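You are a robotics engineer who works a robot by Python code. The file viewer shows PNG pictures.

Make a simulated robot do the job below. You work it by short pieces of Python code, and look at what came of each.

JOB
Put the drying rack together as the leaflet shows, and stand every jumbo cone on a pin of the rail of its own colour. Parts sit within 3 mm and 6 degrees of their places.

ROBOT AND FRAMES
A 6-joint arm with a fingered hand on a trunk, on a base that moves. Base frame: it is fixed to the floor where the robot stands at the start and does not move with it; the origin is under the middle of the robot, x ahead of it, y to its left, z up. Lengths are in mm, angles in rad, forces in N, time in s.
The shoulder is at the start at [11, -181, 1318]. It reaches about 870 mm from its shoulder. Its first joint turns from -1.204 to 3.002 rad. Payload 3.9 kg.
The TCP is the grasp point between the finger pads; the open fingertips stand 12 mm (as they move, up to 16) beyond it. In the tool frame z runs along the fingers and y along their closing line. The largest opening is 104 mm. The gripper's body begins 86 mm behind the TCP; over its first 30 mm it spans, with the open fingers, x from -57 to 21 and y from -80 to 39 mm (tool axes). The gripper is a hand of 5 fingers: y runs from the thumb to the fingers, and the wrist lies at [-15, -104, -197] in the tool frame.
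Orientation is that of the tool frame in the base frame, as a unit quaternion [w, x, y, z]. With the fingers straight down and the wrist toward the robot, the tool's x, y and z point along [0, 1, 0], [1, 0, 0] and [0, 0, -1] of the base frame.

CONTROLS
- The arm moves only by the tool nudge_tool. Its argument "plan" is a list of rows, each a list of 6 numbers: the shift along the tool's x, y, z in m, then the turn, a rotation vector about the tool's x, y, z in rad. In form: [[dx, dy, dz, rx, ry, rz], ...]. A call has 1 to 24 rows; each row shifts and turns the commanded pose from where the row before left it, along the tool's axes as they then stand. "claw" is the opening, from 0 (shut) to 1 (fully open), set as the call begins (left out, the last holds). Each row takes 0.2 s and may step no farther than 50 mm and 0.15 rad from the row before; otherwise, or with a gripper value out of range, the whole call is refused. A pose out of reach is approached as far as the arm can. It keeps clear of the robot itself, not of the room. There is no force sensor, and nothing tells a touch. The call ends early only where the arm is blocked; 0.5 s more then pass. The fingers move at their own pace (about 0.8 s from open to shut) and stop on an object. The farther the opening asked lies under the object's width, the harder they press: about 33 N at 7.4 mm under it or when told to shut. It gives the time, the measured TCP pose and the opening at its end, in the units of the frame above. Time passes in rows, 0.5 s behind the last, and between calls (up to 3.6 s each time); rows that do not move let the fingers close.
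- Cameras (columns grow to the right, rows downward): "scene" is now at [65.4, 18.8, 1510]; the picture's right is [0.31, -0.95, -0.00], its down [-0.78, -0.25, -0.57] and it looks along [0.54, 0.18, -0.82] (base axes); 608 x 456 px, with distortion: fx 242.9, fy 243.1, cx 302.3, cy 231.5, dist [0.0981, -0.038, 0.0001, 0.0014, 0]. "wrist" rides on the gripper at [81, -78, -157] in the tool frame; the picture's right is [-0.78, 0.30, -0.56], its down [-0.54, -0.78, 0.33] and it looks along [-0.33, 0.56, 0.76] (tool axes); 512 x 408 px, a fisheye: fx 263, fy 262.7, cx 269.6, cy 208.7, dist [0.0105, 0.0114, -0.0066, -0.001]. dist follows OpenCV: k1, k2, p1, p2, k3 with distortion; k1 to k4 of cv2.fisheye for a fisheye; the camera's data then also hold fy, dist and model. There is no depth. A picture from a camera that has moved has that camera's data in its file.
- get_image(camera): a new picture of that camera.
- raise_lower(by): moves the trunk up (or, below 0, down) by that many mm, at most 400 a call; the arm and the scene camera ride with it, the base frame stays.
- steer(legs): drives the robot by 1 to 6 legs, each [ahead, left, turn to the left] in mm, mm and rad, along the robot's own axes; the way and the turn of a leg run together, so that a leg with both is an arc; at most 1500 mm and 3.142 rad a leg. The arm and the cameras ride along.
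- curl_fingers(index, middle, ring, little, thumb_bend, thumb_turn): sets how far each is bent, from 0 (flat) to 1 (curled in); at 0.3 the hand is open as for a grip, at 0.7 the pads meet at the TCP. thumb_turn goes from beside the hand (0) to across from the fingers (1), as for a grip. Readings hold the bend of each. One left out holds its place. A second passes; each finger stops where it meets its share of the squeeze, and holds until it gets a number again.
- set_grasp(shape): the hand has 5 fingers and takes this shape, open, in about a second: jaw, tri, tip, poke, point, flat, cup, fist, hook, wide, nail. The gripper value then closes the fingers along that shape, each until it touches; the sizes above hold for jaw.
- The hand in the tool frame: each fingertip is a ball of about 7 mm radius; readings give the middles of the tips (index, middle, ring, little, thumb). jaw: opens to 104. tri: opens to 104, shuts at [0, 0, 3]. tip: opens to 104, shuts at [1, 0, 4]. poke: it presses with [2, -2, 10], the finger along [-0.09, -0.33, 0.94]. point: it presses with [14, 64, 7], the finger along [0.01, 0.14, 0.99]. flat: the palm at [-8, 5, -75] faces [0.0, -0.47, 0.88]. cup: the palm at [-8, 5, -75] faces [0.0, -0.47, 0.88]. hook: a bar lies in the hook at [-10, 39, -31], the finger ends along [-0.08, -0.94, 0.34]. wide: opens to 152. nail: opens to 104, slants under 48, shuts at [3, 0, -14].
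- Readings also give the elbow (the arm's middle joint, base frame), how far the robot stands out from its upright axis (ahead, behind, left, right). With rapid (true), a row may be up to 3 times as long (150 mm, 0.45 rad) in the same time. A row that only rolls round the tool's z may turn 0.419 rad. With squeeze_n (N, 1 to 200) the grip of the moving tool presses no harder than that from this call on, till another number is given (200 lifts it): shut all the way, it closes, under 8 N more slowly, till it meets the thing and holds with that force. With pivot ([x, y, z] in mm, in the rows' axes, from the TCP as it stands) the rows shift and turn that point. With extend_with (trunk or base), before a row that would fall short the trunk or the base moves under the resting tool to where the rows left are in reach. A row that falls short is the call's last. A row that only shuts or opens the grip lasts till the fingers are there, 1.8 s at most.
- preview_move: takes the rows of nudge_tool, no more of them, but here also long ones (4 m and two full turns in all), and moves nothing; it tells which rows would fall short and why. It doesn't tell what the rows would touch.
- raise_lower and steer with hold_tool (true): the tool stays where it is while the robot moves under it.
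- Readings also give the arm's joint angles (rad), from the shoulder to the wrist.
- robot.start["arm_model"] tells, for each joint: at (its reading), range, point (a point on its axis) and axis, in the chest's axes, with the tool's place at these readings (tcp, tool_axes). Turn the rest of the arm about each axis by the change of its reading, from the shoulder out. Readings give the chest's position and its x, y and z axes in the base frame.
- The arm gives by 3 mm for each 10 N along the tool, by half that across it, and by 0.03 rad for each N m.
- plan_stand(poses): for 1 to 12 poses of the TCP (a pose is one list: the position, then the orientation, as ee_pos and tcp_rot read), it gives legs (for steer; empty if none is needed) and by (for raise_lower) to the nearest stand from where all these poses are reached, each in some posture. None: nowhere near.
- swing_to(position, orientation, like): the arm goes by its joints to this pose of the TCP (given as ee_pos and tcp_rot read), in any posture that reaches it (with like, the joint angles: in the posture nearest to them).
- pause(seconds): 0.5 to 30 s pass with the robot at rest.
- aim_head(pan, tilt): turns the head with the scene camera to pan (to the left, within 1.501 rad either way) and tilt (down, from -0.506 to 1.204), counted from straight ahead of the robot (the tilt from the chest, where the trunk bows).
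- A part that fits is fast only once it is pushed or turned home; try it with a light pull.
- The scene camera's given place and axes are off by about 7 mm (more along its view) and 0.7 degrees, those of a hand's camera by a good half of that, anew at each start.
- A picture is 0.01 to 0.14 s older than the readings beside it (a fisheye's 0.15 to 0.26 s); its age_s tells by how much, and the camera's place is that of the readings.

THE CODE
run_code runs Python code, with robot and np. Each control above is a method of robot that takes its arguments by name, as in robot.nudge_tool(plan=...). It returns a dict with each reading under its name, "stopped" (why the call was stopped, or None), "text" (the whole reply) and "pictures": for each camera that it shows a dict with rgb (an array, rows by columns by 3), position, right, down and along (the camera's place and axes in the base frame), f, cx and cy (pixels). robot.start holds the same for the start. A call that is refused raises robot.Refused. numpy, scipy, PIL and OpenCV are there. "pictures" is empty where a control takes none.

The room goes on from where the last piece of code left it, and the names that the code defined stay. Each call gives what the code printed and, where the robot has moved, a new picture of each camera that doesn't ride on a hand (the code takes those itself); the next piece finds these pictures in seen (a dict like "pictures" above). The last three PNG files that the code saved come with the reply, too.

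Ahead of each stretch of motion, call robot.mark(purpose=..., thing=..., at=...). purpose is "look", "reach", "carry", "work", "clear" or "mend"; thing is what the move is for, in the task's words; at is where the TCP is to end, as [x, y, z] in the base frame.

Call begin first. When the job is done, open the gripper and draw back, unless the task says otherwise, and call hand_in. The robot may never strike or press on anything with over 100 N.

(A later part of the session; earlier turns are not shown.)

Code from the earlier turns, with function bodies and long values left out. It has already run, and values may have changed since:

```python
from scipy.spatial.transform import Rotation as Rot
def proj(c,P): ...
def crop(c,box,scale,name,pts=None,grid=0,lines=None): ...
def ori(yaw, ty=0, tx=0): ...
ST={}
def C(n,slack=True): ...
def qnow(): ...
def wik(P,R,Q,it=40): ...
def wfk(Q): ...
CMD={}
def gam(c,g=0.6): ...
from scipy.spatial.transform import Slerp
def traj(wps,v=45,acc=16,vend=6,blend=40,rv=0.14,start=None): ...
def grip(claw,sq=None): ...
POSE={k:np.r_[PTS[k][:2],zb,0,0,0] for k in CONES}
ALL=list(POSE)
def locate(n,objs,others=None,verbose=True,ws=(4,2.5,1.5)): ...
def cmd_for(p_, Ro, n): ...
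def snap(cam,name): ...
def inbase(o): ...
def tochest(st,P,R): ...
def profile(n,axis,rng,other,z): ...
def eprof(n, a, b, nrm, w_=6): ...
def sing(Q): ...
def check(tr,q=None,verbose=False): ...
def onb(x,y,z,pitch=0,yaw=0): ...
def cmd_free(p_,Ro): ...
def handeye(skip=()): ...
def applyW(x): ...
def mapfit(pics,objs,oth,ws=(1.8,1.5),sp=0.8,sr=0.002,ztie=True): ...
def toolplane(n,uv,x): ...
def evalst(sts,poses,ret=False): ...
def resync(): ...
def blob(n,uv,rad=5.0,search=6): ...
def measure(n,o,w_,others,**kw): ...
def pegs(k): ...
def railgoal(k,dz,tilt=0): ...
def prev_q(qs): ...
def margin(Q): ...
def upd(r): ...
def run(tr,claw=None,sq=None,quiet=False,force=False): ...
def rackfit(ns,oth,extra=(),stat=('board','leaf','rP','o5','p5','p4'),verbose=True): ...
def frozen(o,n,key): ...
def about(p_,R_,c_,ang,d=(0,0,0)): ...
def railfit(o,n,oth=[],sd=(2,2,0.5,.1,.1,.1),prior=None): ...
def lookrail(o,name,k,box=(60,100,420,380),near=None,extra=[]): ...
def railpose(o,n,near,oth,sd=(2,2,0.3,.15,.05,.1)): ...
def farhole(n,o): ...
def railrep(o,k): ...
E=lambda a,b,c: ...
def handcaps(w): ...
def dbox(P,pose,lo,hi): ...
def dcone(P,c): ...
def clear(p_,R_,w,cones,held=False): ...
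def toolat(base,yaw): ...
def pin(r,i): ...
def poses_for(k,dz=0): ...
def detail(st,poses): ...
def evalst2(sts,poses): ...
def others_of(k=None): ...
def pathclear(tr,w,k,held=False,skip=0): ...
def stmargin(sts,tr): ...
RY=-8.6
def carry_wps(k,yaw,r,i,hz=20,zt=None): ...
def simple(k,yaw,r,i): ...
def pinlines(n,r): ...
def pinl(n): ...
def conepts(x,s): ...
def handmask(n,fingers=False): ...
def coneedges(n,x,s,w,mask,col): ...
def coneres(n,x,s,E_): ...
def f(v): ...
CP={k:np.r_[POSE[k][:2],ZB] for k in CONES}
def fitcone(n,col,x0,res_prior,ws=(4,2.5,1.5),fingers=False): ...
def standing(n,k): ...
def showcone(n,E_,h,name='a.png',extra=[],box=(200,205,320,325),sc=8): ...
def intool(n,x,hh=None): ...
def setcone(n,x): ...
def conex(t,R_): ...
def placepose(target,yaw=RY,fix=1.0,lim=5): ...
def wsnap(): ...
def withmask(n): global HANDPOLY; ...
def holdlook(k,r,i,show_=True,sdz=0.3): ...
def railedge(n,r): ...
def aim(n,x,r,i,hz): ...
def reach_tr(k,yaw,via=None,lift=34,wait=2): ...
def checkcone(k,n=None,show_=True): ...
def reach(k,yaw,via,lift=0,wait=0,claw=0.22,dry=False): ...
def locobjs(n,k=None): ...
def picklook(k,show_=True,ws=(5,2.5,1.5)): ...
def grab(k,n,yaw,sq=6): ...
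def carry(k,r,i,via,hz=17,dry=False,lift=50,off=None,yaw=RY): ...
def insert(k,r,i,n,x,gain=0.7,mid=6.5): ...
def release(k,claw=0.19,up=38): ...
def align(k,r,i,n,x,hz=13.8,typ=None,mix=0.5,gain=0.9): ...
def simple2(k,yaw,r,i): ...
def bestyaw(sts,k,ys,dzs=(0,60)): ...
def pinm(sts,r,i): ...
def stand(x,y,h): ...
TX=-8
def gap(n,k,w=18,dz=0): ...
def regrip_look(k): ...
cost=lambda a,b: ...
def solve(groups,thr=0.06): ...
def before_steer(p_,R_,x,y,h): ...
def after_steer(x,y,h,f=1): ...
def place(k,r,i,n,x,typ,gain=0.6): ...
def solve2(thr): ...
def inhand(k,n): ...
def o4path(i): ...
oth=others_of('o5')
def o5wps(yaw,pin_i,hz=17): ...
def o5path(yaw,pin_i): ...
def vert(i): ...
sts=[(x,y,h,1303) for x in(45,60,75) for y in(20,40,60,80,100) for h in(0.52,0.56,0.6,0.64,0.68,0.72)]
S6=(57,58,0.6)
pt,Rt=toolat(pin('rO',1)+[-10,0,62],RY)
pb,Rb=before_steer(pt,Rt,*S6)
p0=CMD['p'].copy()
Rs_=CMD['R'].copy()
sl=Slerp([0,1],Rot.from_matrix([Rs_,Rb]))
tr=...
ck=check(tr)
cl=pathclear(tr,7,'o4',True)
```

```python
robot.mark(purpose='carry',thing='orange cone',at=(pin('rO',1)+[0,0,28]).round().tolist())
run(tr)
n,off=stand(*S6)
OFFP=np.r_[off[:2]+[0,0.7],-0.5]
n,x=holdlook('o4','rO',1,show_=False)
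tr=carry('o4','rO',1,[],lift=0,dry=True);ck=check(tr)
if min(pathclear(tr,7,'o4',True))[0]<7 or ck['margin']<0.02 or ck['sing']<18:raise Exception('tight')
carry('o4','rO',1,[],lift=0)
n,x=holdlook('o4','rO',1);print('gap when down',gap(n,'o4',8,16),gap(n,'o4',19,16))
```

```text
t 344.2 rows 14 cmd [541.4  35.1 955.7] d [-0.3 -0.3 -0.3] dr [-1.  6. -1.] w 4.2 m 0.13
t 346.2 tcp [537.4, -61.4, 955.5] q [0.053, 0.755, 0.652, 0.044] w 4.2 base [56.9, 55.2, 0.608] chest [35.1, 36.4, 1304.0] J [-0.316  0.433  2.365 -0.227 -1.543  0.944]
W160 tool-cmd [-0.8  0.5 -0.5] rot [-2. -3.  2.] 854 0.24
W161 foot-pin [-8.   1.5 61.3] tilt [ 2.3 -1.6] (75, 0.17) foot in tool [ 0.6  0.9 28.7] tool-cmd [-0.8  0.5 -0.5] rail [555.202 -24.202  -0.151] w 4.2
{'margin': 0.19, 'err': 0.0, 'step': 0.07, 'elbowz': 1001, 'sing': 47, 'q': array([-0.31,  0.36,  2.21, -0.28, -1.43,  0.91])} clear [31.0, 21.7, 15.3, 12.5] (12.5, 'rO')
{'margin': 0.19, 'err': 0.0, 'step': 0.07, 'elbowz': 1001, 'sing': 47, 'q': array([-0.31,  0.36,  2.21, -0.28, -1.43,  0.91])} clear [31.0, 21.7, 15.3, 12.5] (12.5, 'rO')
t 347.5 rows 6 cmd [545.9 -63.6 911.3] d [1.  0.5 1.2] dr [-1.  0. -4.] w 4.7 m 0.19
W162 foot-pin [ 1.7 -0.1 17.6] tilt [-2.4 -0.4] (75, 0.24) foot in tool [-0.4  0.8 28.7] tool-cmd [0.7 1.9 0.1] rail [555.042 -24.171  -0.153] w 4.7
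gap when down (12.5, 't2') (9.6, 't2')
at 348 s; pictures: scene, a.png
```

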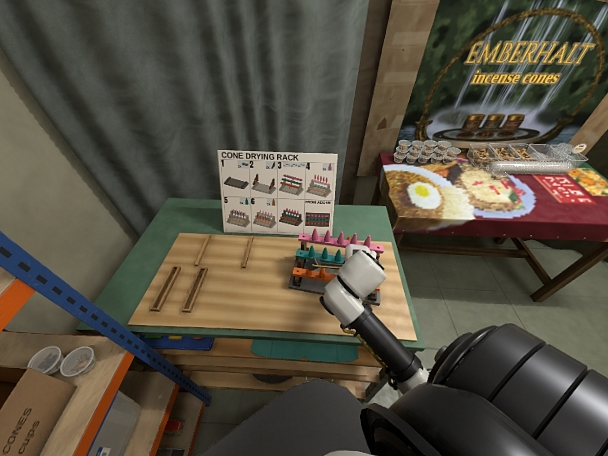

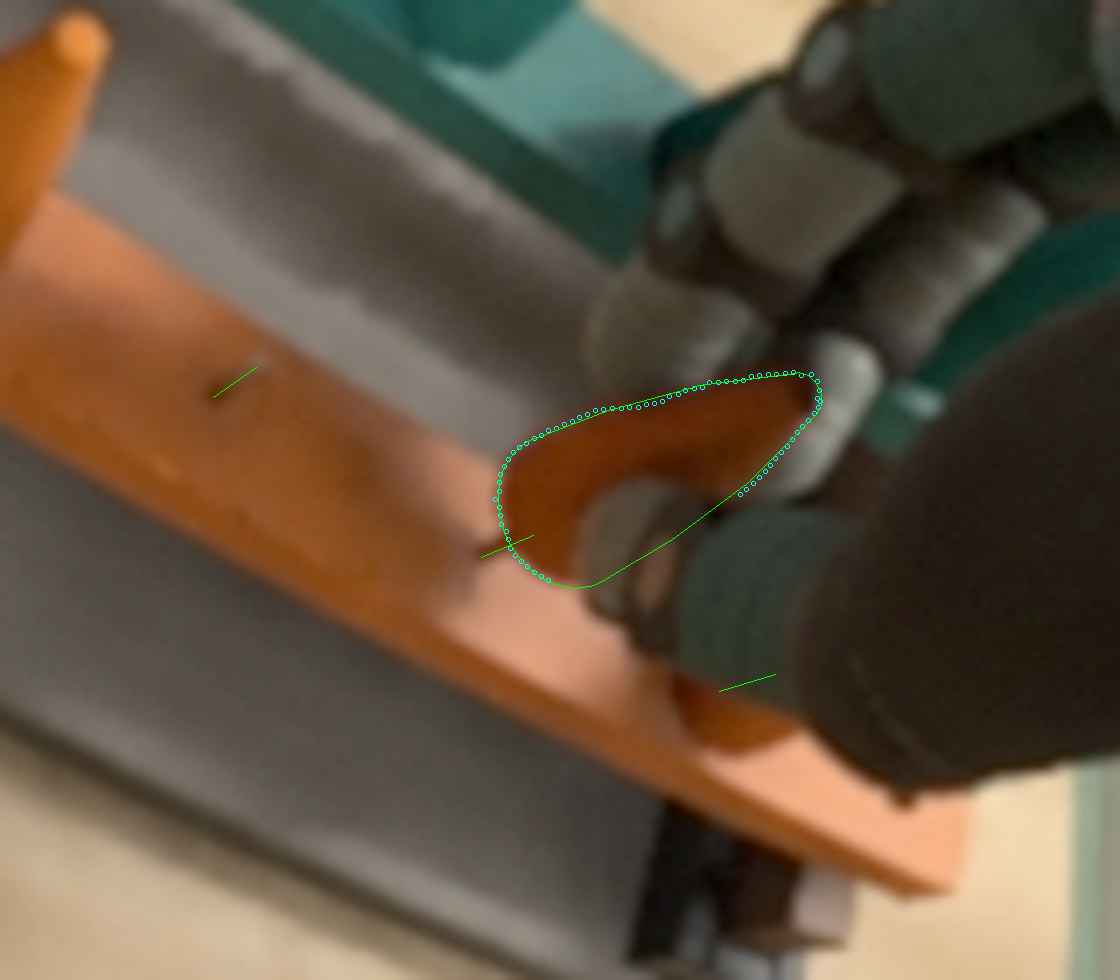

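```python
n,x,ok=place('o4','rO',1,n,x,typ=(0.0,1.8,0));print(ok)
def armclear(tr):
    q=qnow();out=[]
    for p_,R_ in tr:
        Q,e=wik(p_,R_,q,20);q=Q[0];P=wfk(q)[2][0];pts=np.r_[np.linspace(P[2],P[4],12),np.linspace(P[4],P[5],3)]
        d=min(min((dcone(pts,c_)).min() for c_ in others_of(None).values()),dbox(pts,POSE['rP'],[-12,-130,0],[12,130,14]).min(),dbox(pts,POSE['leaf'],[-150,-210,-3],[150,210,1]).min());out.append(round(float(d)))
    return out
if ok:
    OFF0=np.array([0,1.5,-0.5]);Y=lambda a:ori(a,0,TX);ph,Rh=toolat(CP['o5']+[0,0,30],77);ph=ph-OFF0
    w=[(CMD['p']+[4,8,45],None),([610,-40,1003],Y(-3)),([700,-35,1005],Y(15)),([735,-62,1000],Y(52)),(np.r_[ph[:2],950],Rh),(ph,Rh)]
    tr=traj(w,v=44,acc=14,vend=4,blend=40);print(check(tr),check([toolat(CP['o5'],77)],q=check(tr)['q']))
    for (p_,R_),c_,a_ in zip(tr,pathclear(tr,22,None),armclear(tr)):print(p_.round(),c_,a_)
    print(armclear(tr+[toolat(CP['o5'],77)])[-1])
```

```text
t 348.4 rows 4 cmd [544.9 -63.2 908. ] d [ 0.4 -0.6 -0.6] dr [-1.  0. -4.] w 4.6 m 0.3
W163 foot-pin [ 0.8 -0.8 14. ] tilt [-3.3 -0.9] (74, 0.14) foot in tool [-0.9  1.  28.7] tool-cmd [ 0.5  1.4 -0.3] rail [555.001 -24.203  -0.153] w 4.6
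t 349.5 rows 5 cmd [544.5 -62.7 900.5] d [ 0.7  0.2 -0.2] dr [-1.  0. -4.] w 4.6 m 0.29
W164 foot-pin [-0.5  0.2  7.2] tilt [-3.3 -1.2] (74, 0.12) foot in tool [-0.7  0.9 28.1] tool-cmd [-0.1  1.9 -0.2] rail [555.001 -24.221  -0.154] w 4.6
  in-hand shift 0.6 turn 0.3
t 350.8 rows 4 cmd [544.7 -62.8 892.8] d [0.8 1.3 0.5] dr [ 1. -6. -0.] w 5.8 m 0.28
W165 foot-pin [0.4 0.7 0.7] tilt [-0.4 -0.6] (75, 0.26) foot in tool [-0.2  0.6 27.5] tool-cmd [0.9 1.7 0.5] rail [555.013 -24.175  -0.153] w 5.8
gap (9.6, 'rT')
t 352.3 rows 5 cmd [544.7 -62.8 930.8] d [-0.5 -1.8  1.3] dr [-1. -3. -2.] w 19.1 m 0.25
W166 o4 on rO 1 [0.1 0.7 0.4] [1.2 0.7] (81, 0.1)
True
{'margin': 0.19, 'err': 0.0, 'step': 0.26, 'elbowz': 1000, 'sing': 41, 'q': array([ 0.49,  0.79,  0.94,  1.43, -1.3 , -1.28])} {'margin': 0.44, 'err': 0.0, 'step': 0.17, 'elbowz': 1110, 'sing': 31, 'q': array([ 0.56,  0.74,  0.77,  1.39, -1.28, -1.4 ])}
[546. -60. 944.] (18.0, 't2') 200
[551. -56. 968.] (24.3, 't2') 218
[579. -47. 989.] (32.9, 't2') 221
[ 617.  -40. 1001.] (24.3, 'p3') 209
[ 655.  -37. 1004.] (21.6, 'p3') 192
[ 689.  -37. 1005.] (21.9, 'p3') 181
[ 706.  -40. 1004.] (35.6, 'p3') 177
[ 713.  -45. 1003.] (46.7, 'p3') 176
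[ 721.  -51. 1002.] (55.4, 'p3') 175
[ 728.  -56. 1001.] (64.7, 'p4') 178
[733. -62. 997.] (70.9, 'p4') 179
[736. -69. 985.] (73.6, 'p4') 174
[736. -76. 969.] (74.4, 'p5') 169
[736. -82. 951.] (72.9, 'p5') 163
[737. -85. 919.] (55.0, 'o5') 143
[737. -85. 888.] (27.1, 'o5') 126
[737. -85. 871.] (14.2, 'o5') 119
[737. -85. 867.] (12.1, 'o5') 118
104
at 352 s; pictures: scene, a.png, c.png
```

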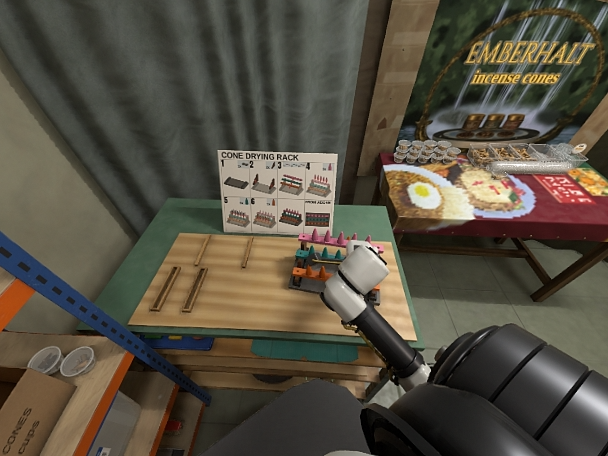

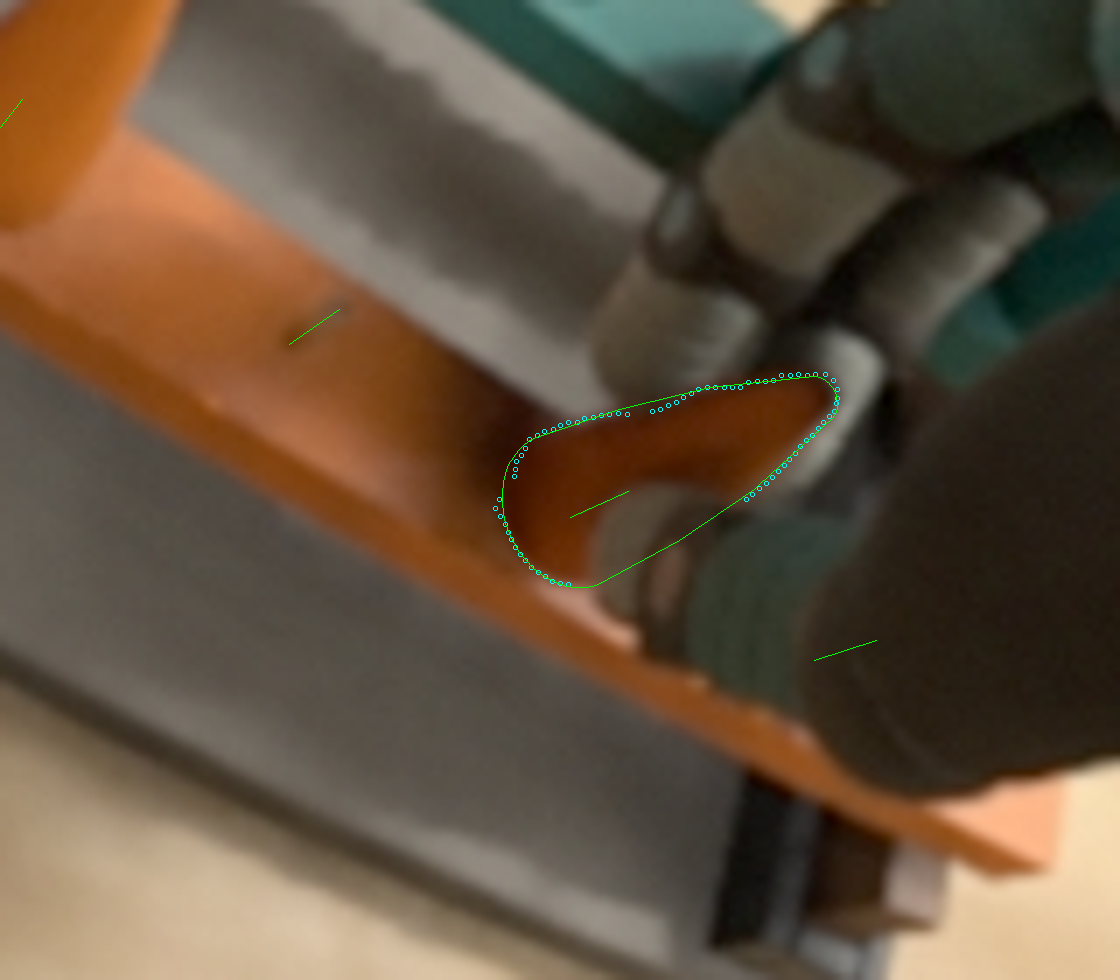

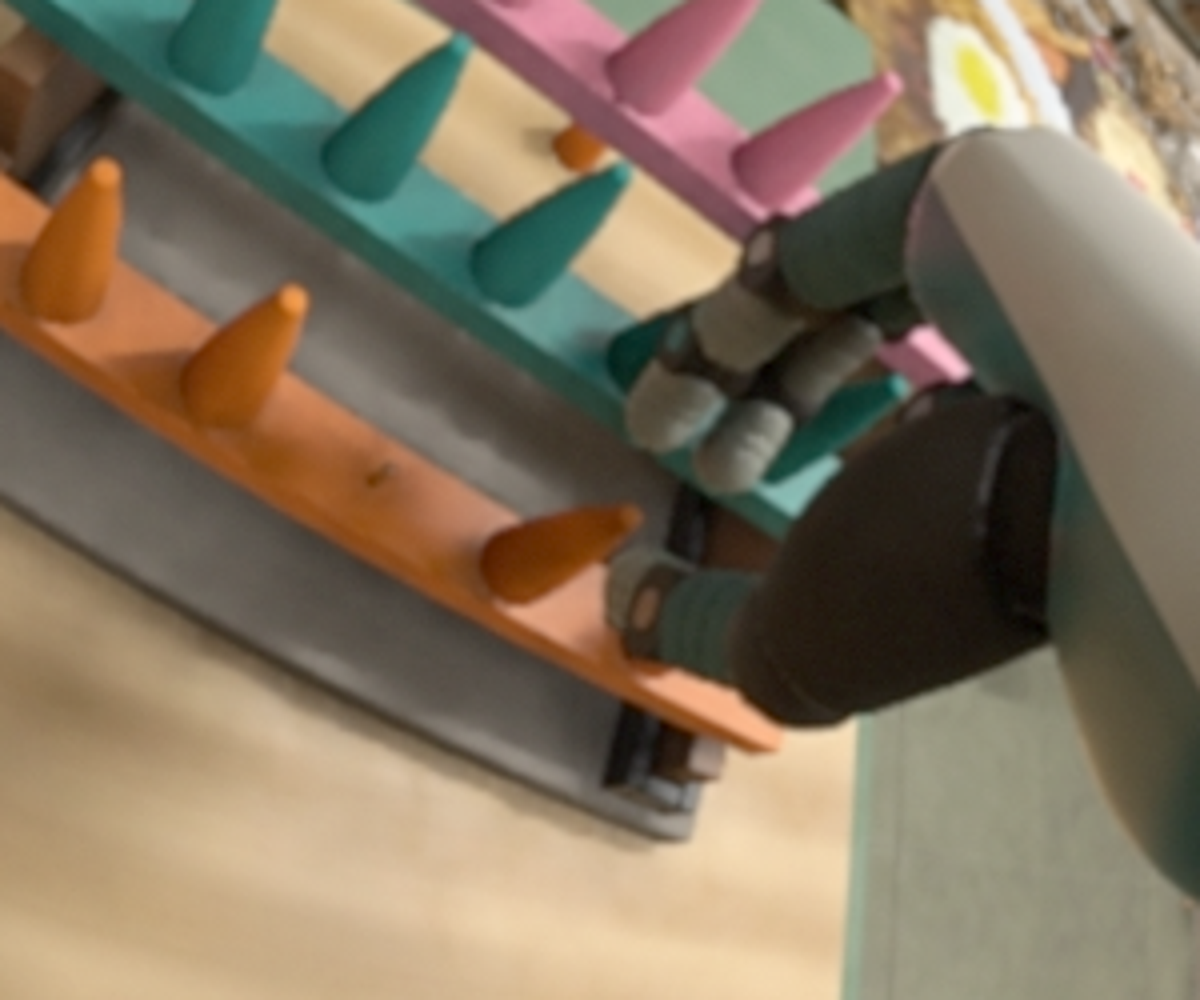

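```python
ph,Rh=toolat(CP['o5']+[0,0,30],80);ph=ph-OFF0
w=[(CMD['p']+[4,8,45],None),([610,-40,1003],Y(-3)),([700,-35,1005],Y(15)),([735,-62,1000],Y(52)),(np.r_[ph[:2],950],Rh),(ph,Rh)]
tr=traj(w,v=44,acc=14,vend=4,blend=40);ck=check(tr);ck2=check([toolat(CP['o5'],80)],q=ck['q']);print(ck,ck2,min(pathclear(tr,22,'o5')),clear(*toolat(CP['o5'],80),22,others_of('o5')))
if ck2['sing']<20:raise Exception('stretch')
robot.mark(purpose='reach',thing='orange cone',at=(CP['o5']+[0,0,28]).round().tolist())
run(tr+[tr[-1]]*2,claw=0.22)
n=picklook('o5')
s=snap('scene','S60');u=proj(s,[640,-140,980])[0];crop(gam(s,.8),(u[0]-60,u[1]-50,u[0]+60,u[1]+45),9,'b.png')
```

```text
{'margin': 0.19, 'err': 0.0, 'step': 0.27, 'elbowz': 1000, 'sing': 37, 'q': array([ 0.55,  0.78,  0.87,  1.41, -1.35, -1.35])} {'margin': 0.32, 'err': 0.0, 'step': 0.21, 'elbowz': 1121, 'sing': 22, 'q': array([ 0.64,  0.72,  0.66,  1.35, -1.33, -1.49])} (18.0, 't2') (28.4, 'p5')
t 357.2 rows 20 cmd [736.8 -85.  867.3] d [-0.7 -1.4  1.1] dr [-3.  0.  2.] w 22.1 m 0.19
W167 o5 moved [-0.5 -0.3] (80, 0.12) in tool [ 1.2 -1.9 33.7] tool-cmd [ 0.5  0.  -0.1] loc 751 0.22
at 357 s; pictures: scene, a.png, b.png
```

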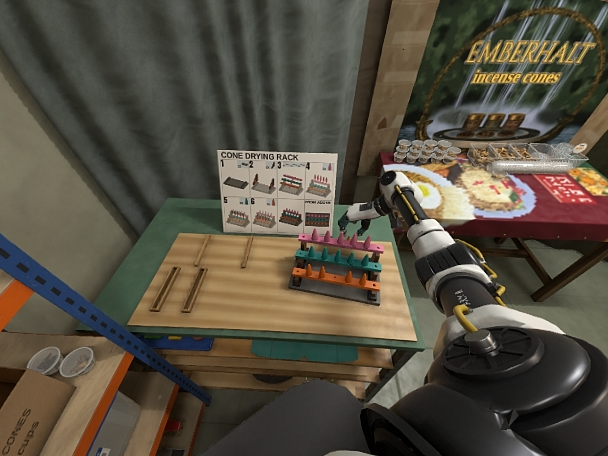

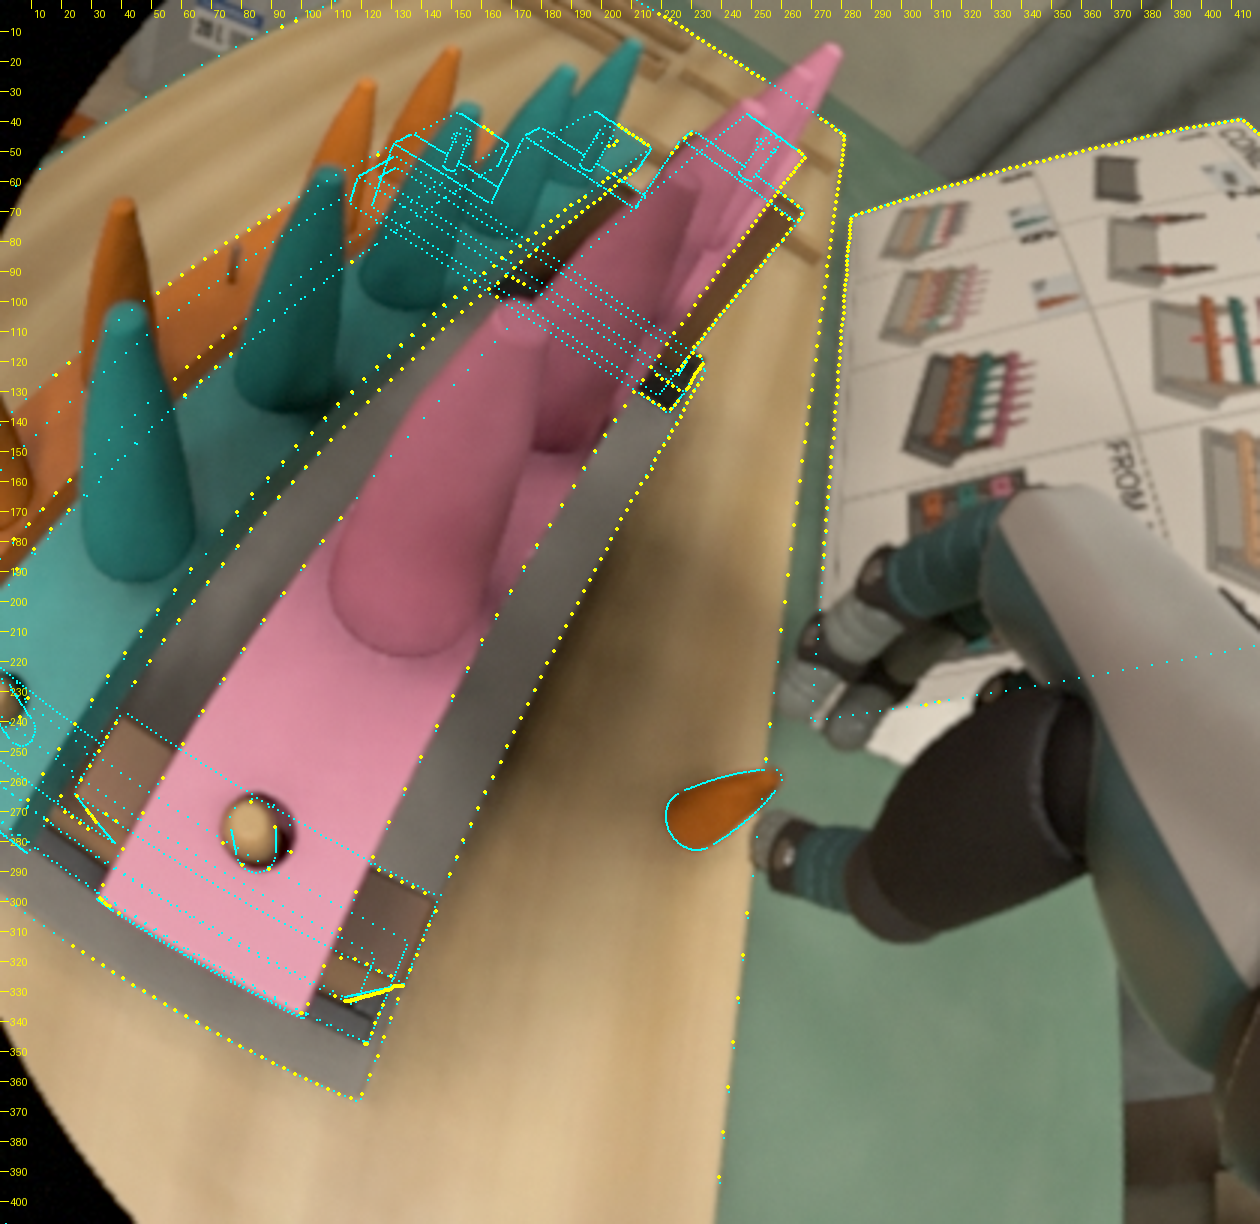

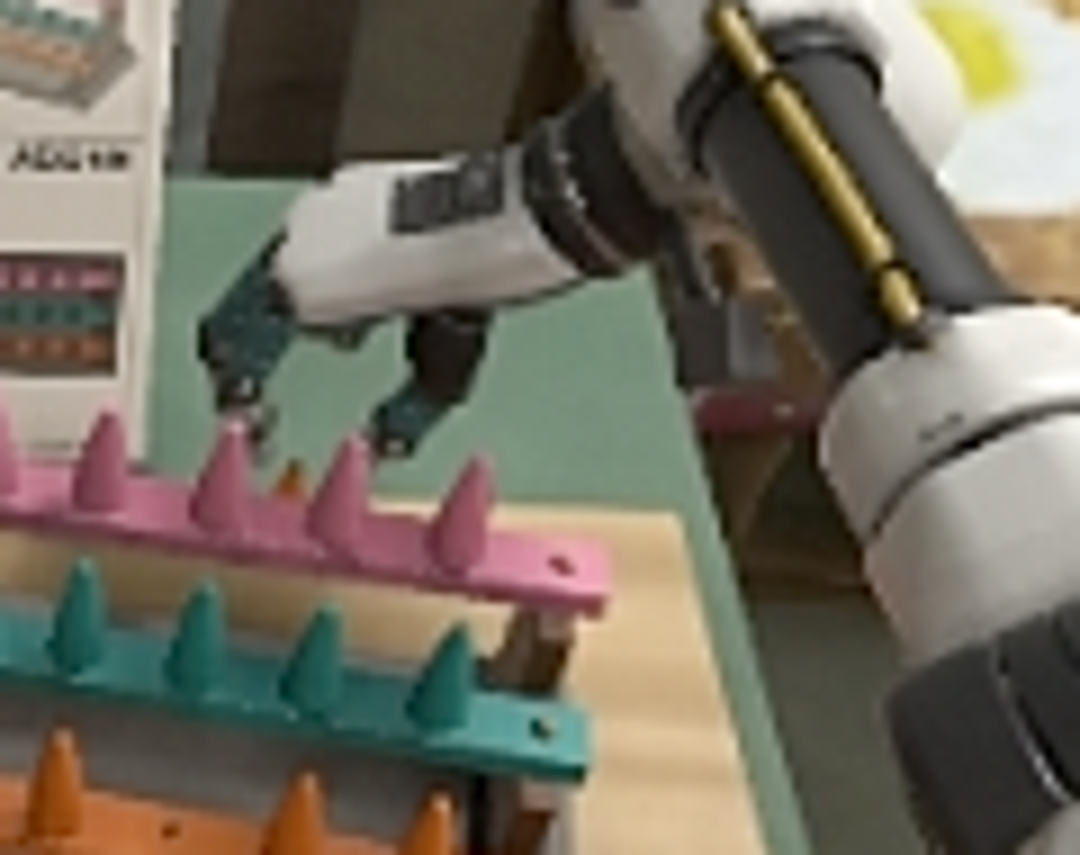

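```python
OFF0=np.array([0.3,0.5,-0.3]);OFFP=np.array([0.3,1.7,-0.2])
n=grab('o5',n,80)
if not(2<ST['grip_width']<9):raise Exception('grip?')
p1,Rb=placepose(pin('rO',2)+[0,0,17]);p1=p1-OFFP
w=[(np.r_[CMD['p'][:2],960],None),([735,-62,1018],Y(52)),([700,-35,1022],Y(15)),([615,-35,1020],Y(-3)),(p1+[0,0,85],Rb),(p1+[-3,0,50],Rb),(p1+[0,0,16],Rb),(p1,Rb)]
tr=traj(w,v=40,acc=11,vend=3,blend=40);ck=check(tr);print(ck,check([(p1-[0,0,17],Rb)],q=ck['q']))
for (p_,R_),c_ in zip(tr,pathclear(tr,7,'o5',True)):print(p_.round(),c_)
```

```text
clear (29.1, 'p5')
t 358.3 rows 4 cmd [735.9 -84.1 837. ] d [-0.2 -0.2  1. ] dr [-3.  2.  2.] w 22.1 m 0.37
t 359.7 w 7.1 tips [[9.3, 12.1, 4.3], [-8.9, 9.6, 3.8], [-25.7, -7.5, -58.8], [-35.1, -8.3, -64.4], [-0.1, -10.1, 3.1]] d [-0.1 -0.3  0.7]
W168 shift [0.2 1.7 0.3] tilt [ 0.1 -1.9] (74, 0.13) grip pt [-0.3  3.6  5.1] foot [-1.1  0.4 29.8] tool-cmd [-0.9 -0.5  1.3]
{'margin': 0.16, 'err': 0.0, 'step': 0.27, 'elbowz': 982, 'sing': 32, 'q': array([-0.23,  0.21,  2.18, -0.34, -1.39,  0.84])} {'margin': 0.15, 'err': 0.0, 'step': 0.05, 'elbowz': 982, 'sing': 76, 'q': array([-0.24,  0.2 ,  2.14, -0.36, -1.34,  0.86])}
[736. -84. 848.] (31.1, 'p5')
[736. -84. 869.] (39.4, 'p5')
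[736. -84. 902.] (58.2, 'p5')
[736. -84. 939.] (66.3, 'rP')
[736. -81. 967.] (71.9, 'rP')
[736. -75. 985.] (77.2, 'rP')
[ 735.  -68. 1001.] (80.0, 'p4')
[ 733.  -62. 1014.] (81.5, 'p3')
[ 728.  -56. 1019.] (76.5, 'p3')
[ 720.  -51. 1020.] (69.0, 'p3')
[ 713.  -45. 1021.] (61.8, 'p3')
[ 705.  -39. 1021.] (54.7, 'p3')
[ 686.  -36. 1022.] (38.6, 'p3')
[ 653.  -35. 1021.] (18.8, 'p3')
[ 616.  -34. 1017.] (17.8, 'p3')
[ 579.  -29. 1007.] (38.6, 't5')
[551. -25. 988.] (38.4, 't5')
[549. -25. 953.] (32.6, 'o4')
[550. -25. 929.] (23.0, 't5')
[551. -25. 915.] (16.4, 'rO')
[551. -25. 912.] (13.4, 'rO')
at 360 s; pictures: scene, b.png
```

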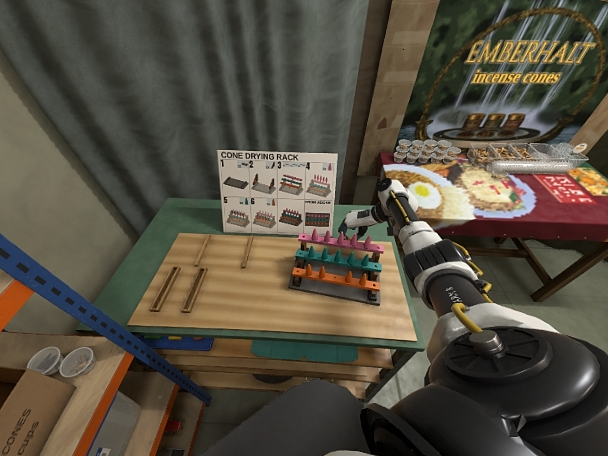

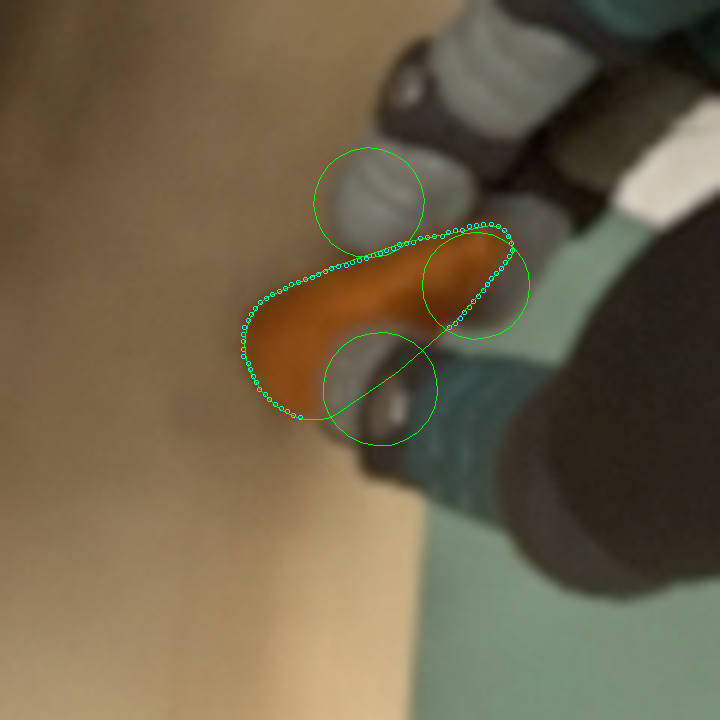

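```python
robot.mark(purpose='carry',thing='orange cone',at=(pin('rO',2)+[0,0,29]).round().tolist())
run(tr+[tr[-1]]*2)
n,x=holdlook('o5','rO',2);print('gap when down',gap(n,'o5',8,16),gap(n,'o5',19,16))
```

```text
t 365.1 rows 23 cmd [550.6 -25.1 912.2] d [-1.4 -2.7 -0.2] dr [2. 3. 1.] w 6.2 m 0.16
W169 foot-pin [-3.2 -1.8 17.8] tilt [0.9 0. ] (75, 0.15) foot in tool [-0.6 -0.1 29.8] tool-cmd [-2.6 -0.   0.6] rail [555.173 -24.145  -0.152] w 6.2
gap when down (16.1, 'o4') (14.0, 't5')
at 365 s; pictures: scene, a.png
```

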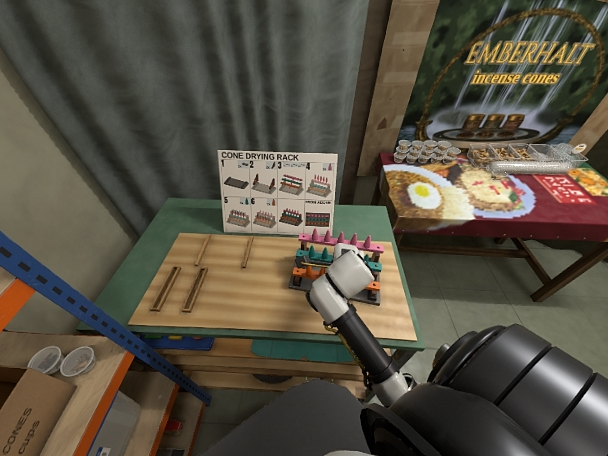

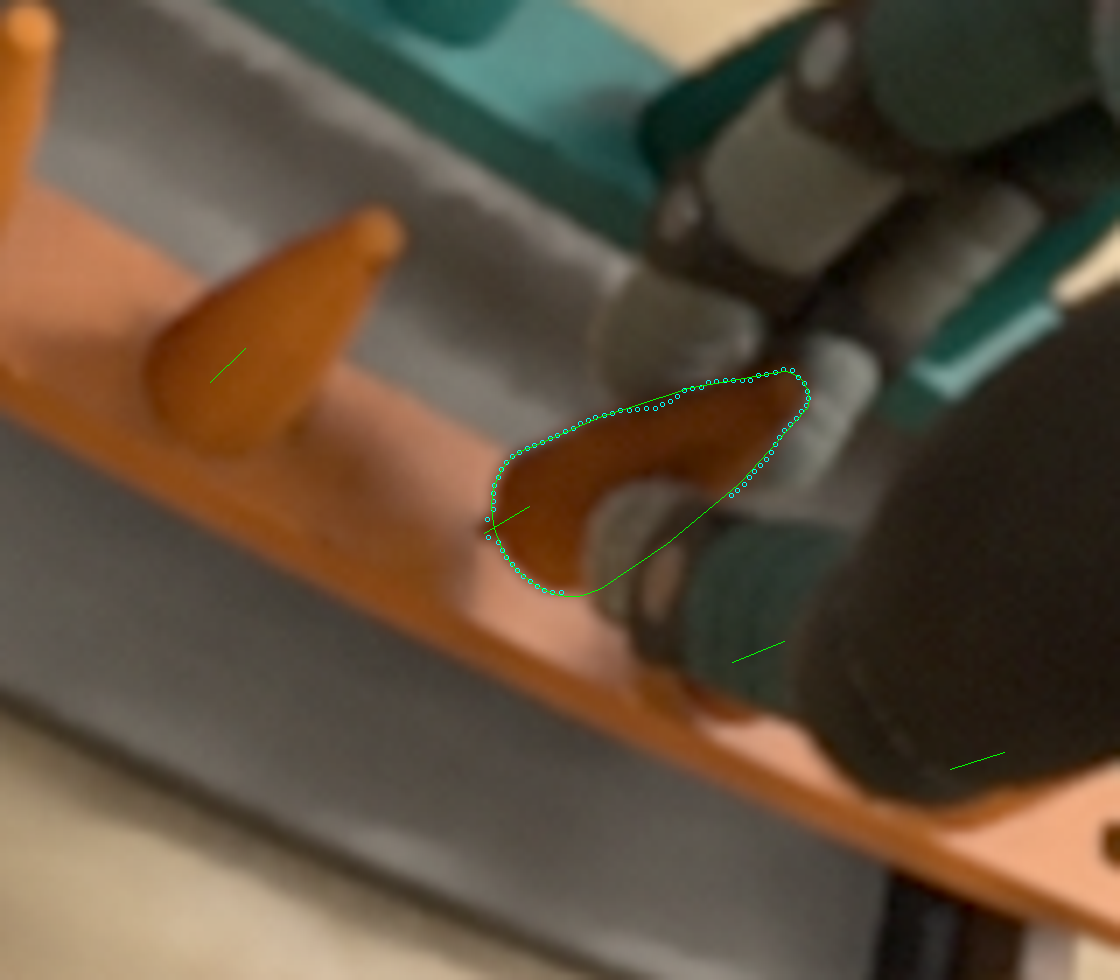

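```python
n,x,ok=place('o5','rO',2,n,x,typ=(-0.6,1.4,0));print(ok)
```

```text
t 365.9 rows 4 cmd [552.2 -25.  908.8] d [-0.8 -1.6  0.2] dr [ 1.  1. -2.] w 6.2 m 0.18
W170 foot-pin [-0.   0.3 13.6] tilt [ 0.9 -0.1] (73, 0.13) foot in tool [-0.6  0.1 29.8] tool-cmd [-0.9  1.4 -0.1] rail [555.155 -24.196  -0.152] w 6.2
t 367.0 rows 5 cmd [552.2 -25.1 901.7] d [-0.8  0.2  0.6] dr [ 3.  1. -2.] w 5.7 m 0.17
W171 foot-pin [0.7 0.7 7.5] tilt [ 0.9 -0.2] (73, 0.13) foot in tool [-0.6  0.2 30.1] tool-cmd [-0.4  1.9  1.1] rail [555.137 -24.156  -0.152] w 5.7
  in-hand shift 0.2 turn 0.1
t 367.9 rows 4 cmd [552.  -25.3 893.6] d [-0.4 -0.2  3.4] dr [ 2. -0. -2.] w 5.7 m 0.17
W172 foot-pin [0.3 0.5 0.2] tilt [0.8 0.5] (66, 0.23) foot in tool [-0.5  0.2 30.2] tool-cmd [-0.6  1.7  2. ] rail [555.079 -24.2    -0.152] w 5.7
gap (11.2, 'rT')
t 369.4 rows 5 cmd [552.  -25.3 931.6] d [1.2 0.4 0.5] dr [2. 3. 1.] w 18.4 m 0.17
W173 o5 on rO 2 [0.4 0.5 0.2] [0.7 0.6] (75, 0.1)
True
at 369 s; pictures: scene, a.png, c.png
```

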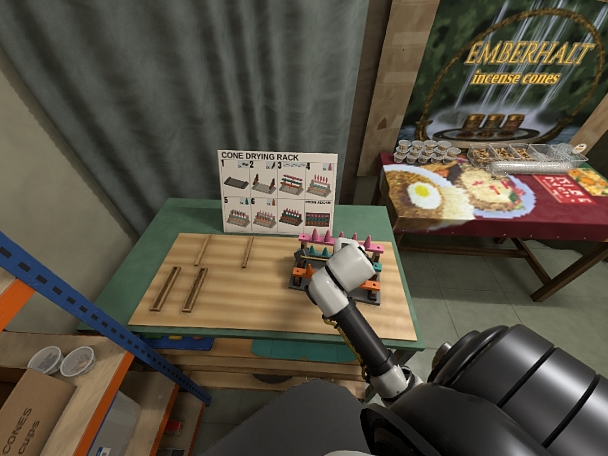

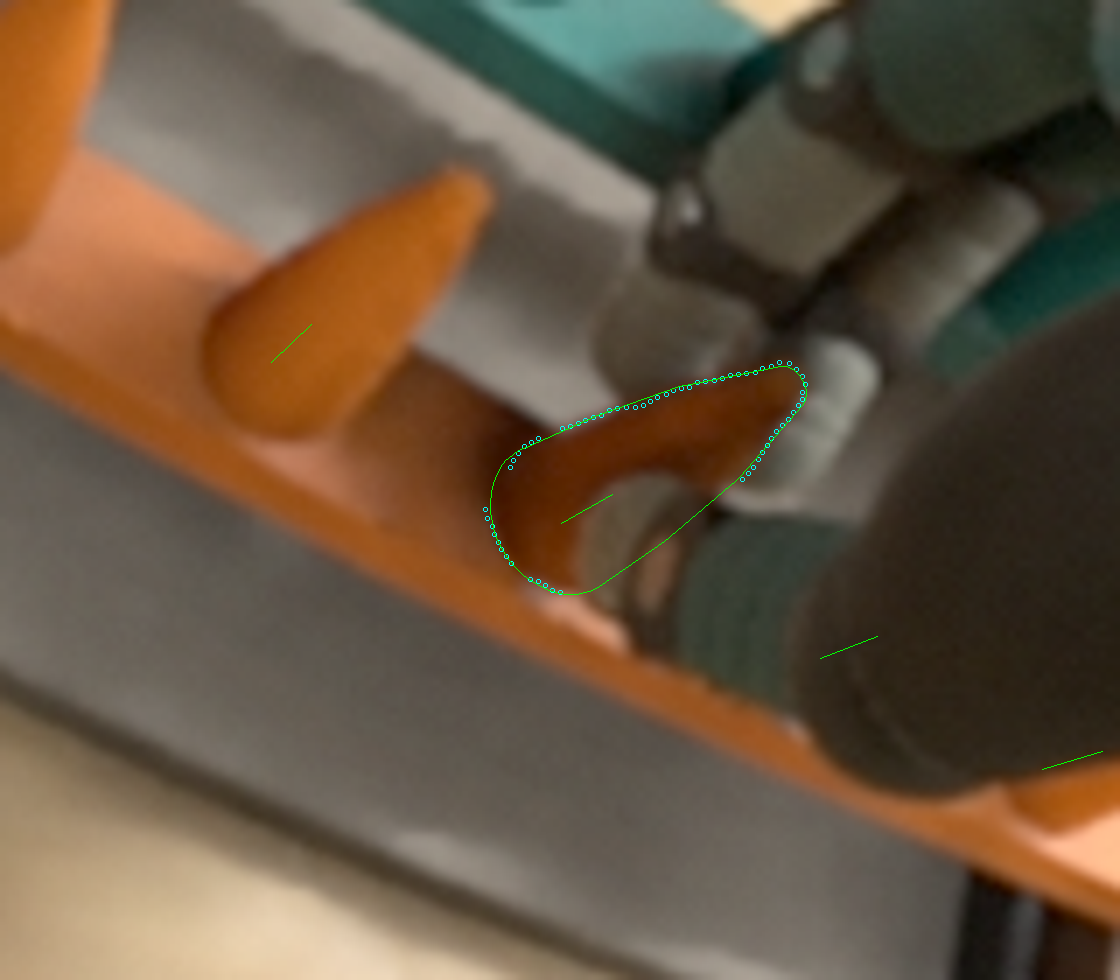

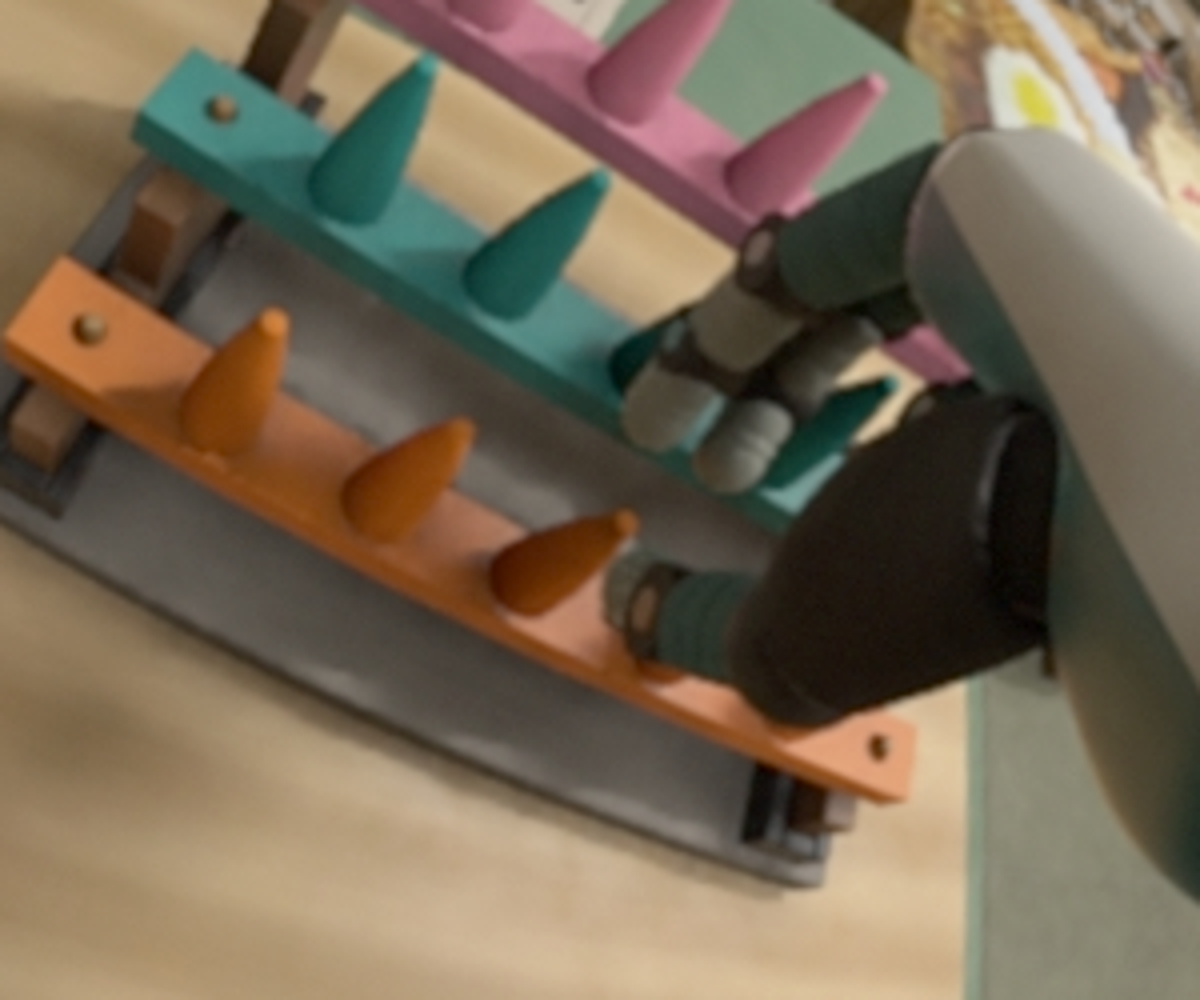

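```python
SF=(-35,50,0.5)
p0=CMD['p'].copy();tr=traj([(p0+[0,-4,30],None),(p0+[-12,-35,58],None)],v=30,acc=14,vend=10,blend=25);print(check(tr),min(pathclear(tr,19,None)))
robot.mark(purpose='clear',thing='drying rack',at=[432,-115,990])
run(tr)
print(after_steer(*SF)[0].round())
n,off=stand(*SF)
grip(1.0)
nF=wsnap();M=locate(nF,locobjs(nF),others=ALL,verbose=False,ws=(4,2.5,1.5))
crop(gam(C(nF),.85),(0,0,400,320),3.6,'a.png')
s=snap('scene','S61');u=proj(s,[600,-30,880])[0];crop(gam(s,.9),(u[0]-75,u[1]-60,u[0]+75,u[1]+55),8,'b.png')
```

```text
{'margin': 0.07, 'err': 0.0, 'step': 0.16, 'elbowz': 985, 'sing': 26, 'q': array([-0.32,  0.62,  2.44, -0.08, -1.63,  1.1 ])} (18.5, 't5')
t 371.5 rows 4 cmd [540.  -60.3 989.6] d [-0.9 -0.6 -0.7] dr [2. 3. 1.] w 18.4 m 0.07
[ 433. -117.  990.]
t 373.1 tcp [429.5, -116.1, 989.8] q [0.04, 0.792, 0.606, 0.052] w 18.4 base [-36.7, 53.5, 0.488] chest [-60.8, 35.9, 1304.1] J [-0.295  0.571  2.449 -0.106 -1.648  1.051]
W174 tool-cmd [ 4.9  0.4 -2.3] rot [-3.  1.  3.] 927 0.24
t 374.2 w 96.1 tips [[8.8, 59.2, 2.5], [-8.7, 59.2, 4.7], [-24.6, -7.2, -54.6], [-36.5, -8.2, -61.7], [0.1, -59.1, 2.0]] d [ 2.9 -1.  -0.3]
at 377 s; pictures: scene, a.png, b.png
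```

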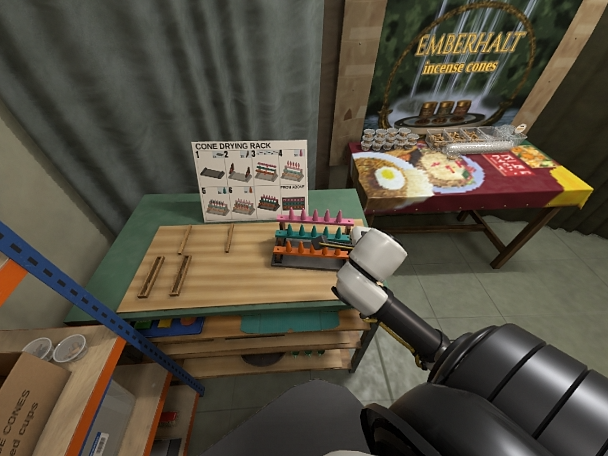

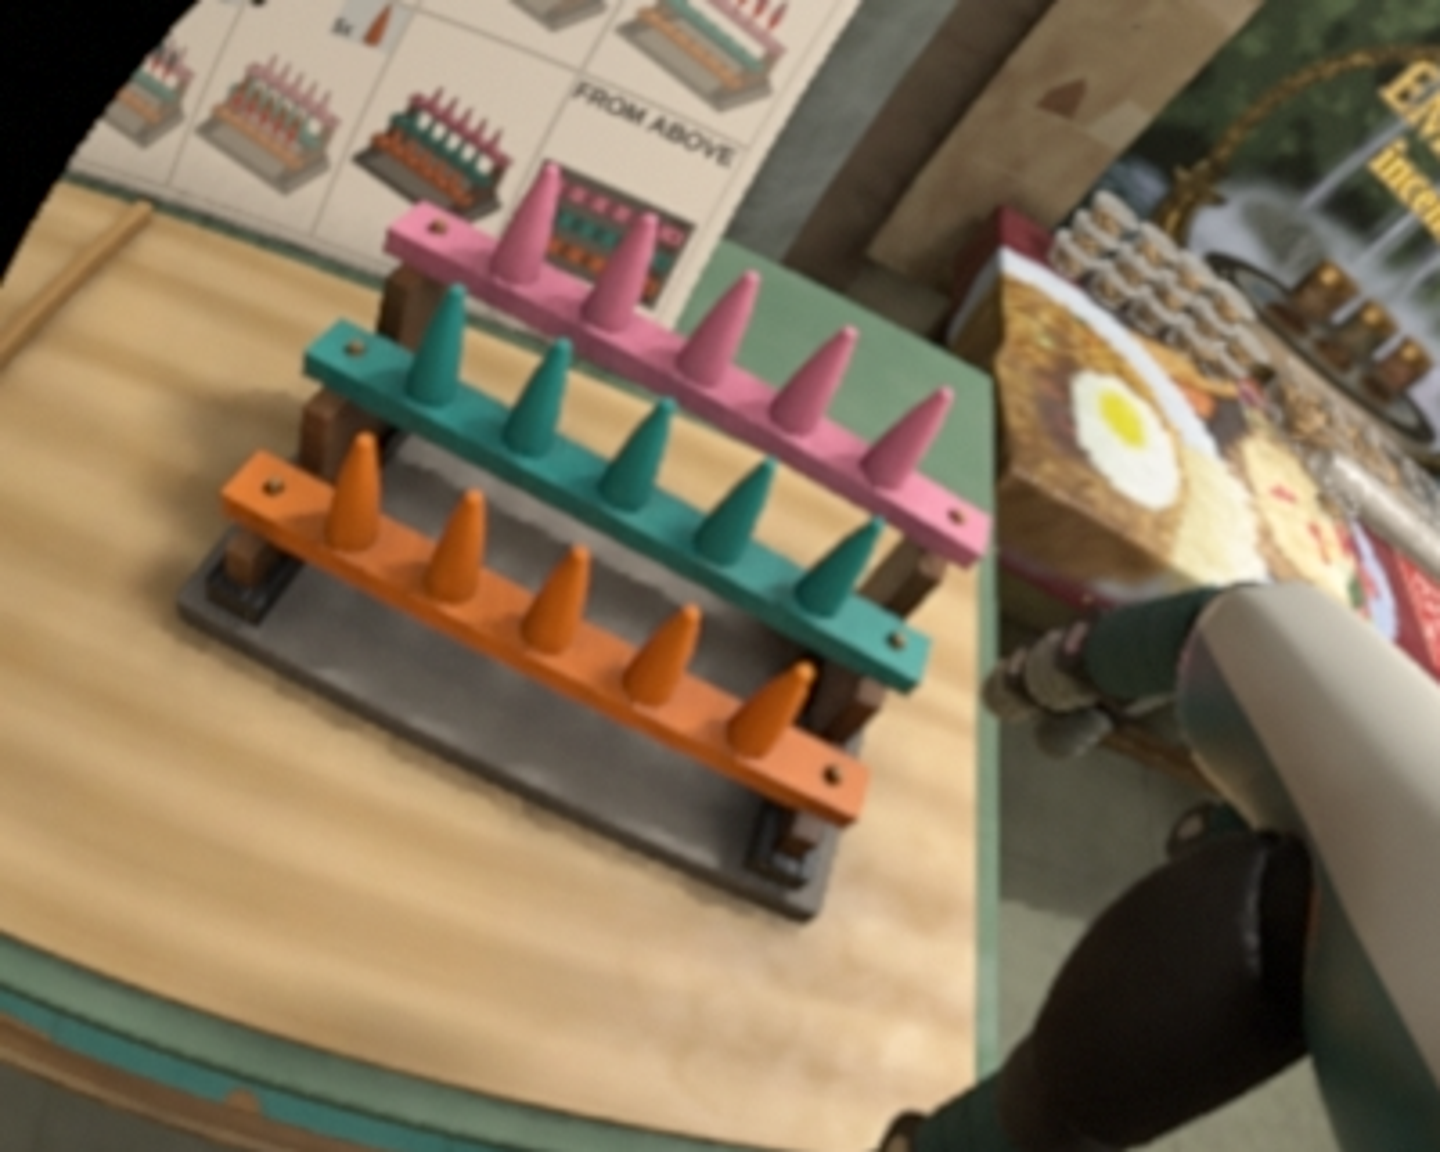

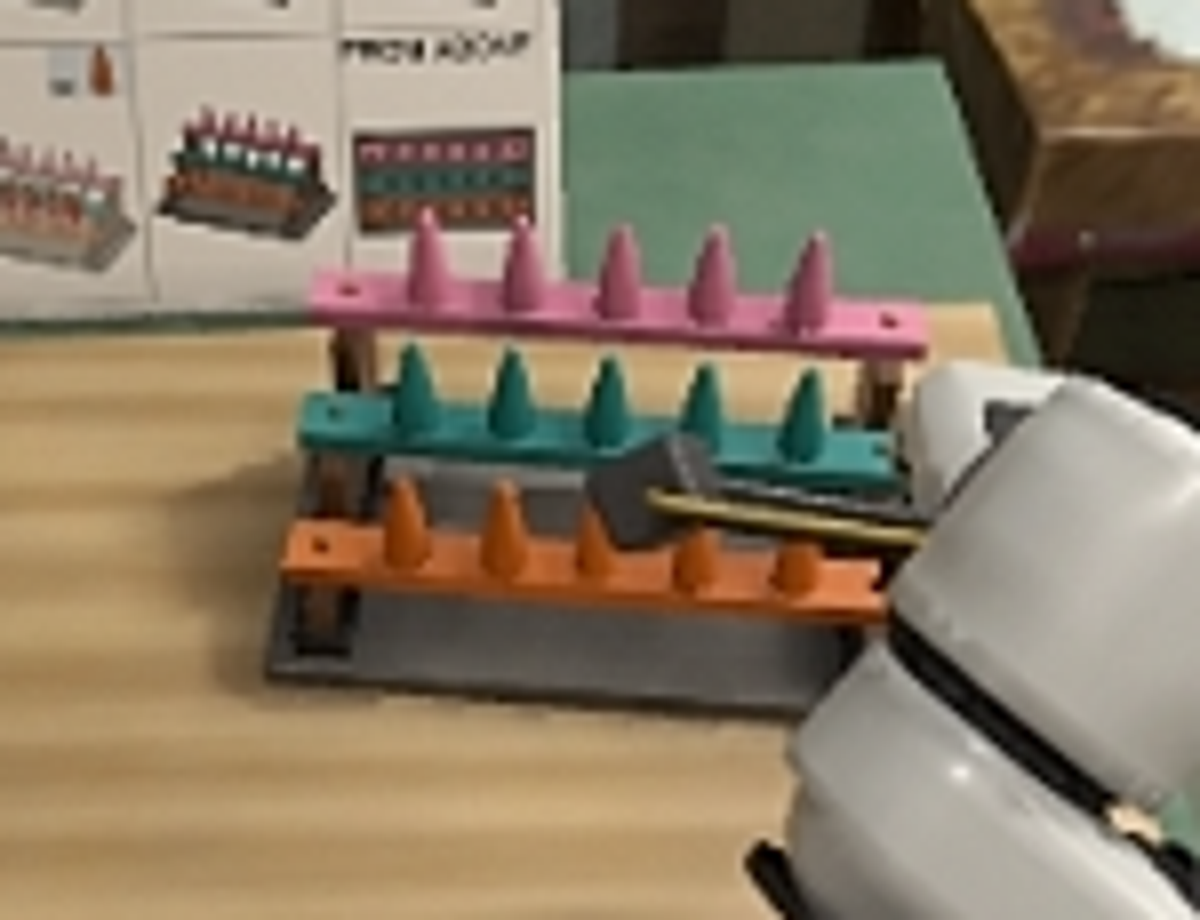

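```python
from PIL import Image
import numpy as np
rs = robot.get_image(camera="scene")
rw = robot.get_image(camera="wrist")
a = rs["pictures"]["scene"]["rgb"]; b = rw["pictures"]["wrist"]["rgb"]
Image.fromarray(np.asarray(a).astype(np.uint8)).resize((1216,912),Image.LANCZOS).save("final_scene.png")
Image.fromarray(np.asarray(b).astype(np.uint8)).resize((1280,1020),Image.LANCZOS).save("final_wrist.png")
print(rw["text"][:1200])
```

```text
taken
at 379 s; pictures: final_scene.png, final_wrist.png
```

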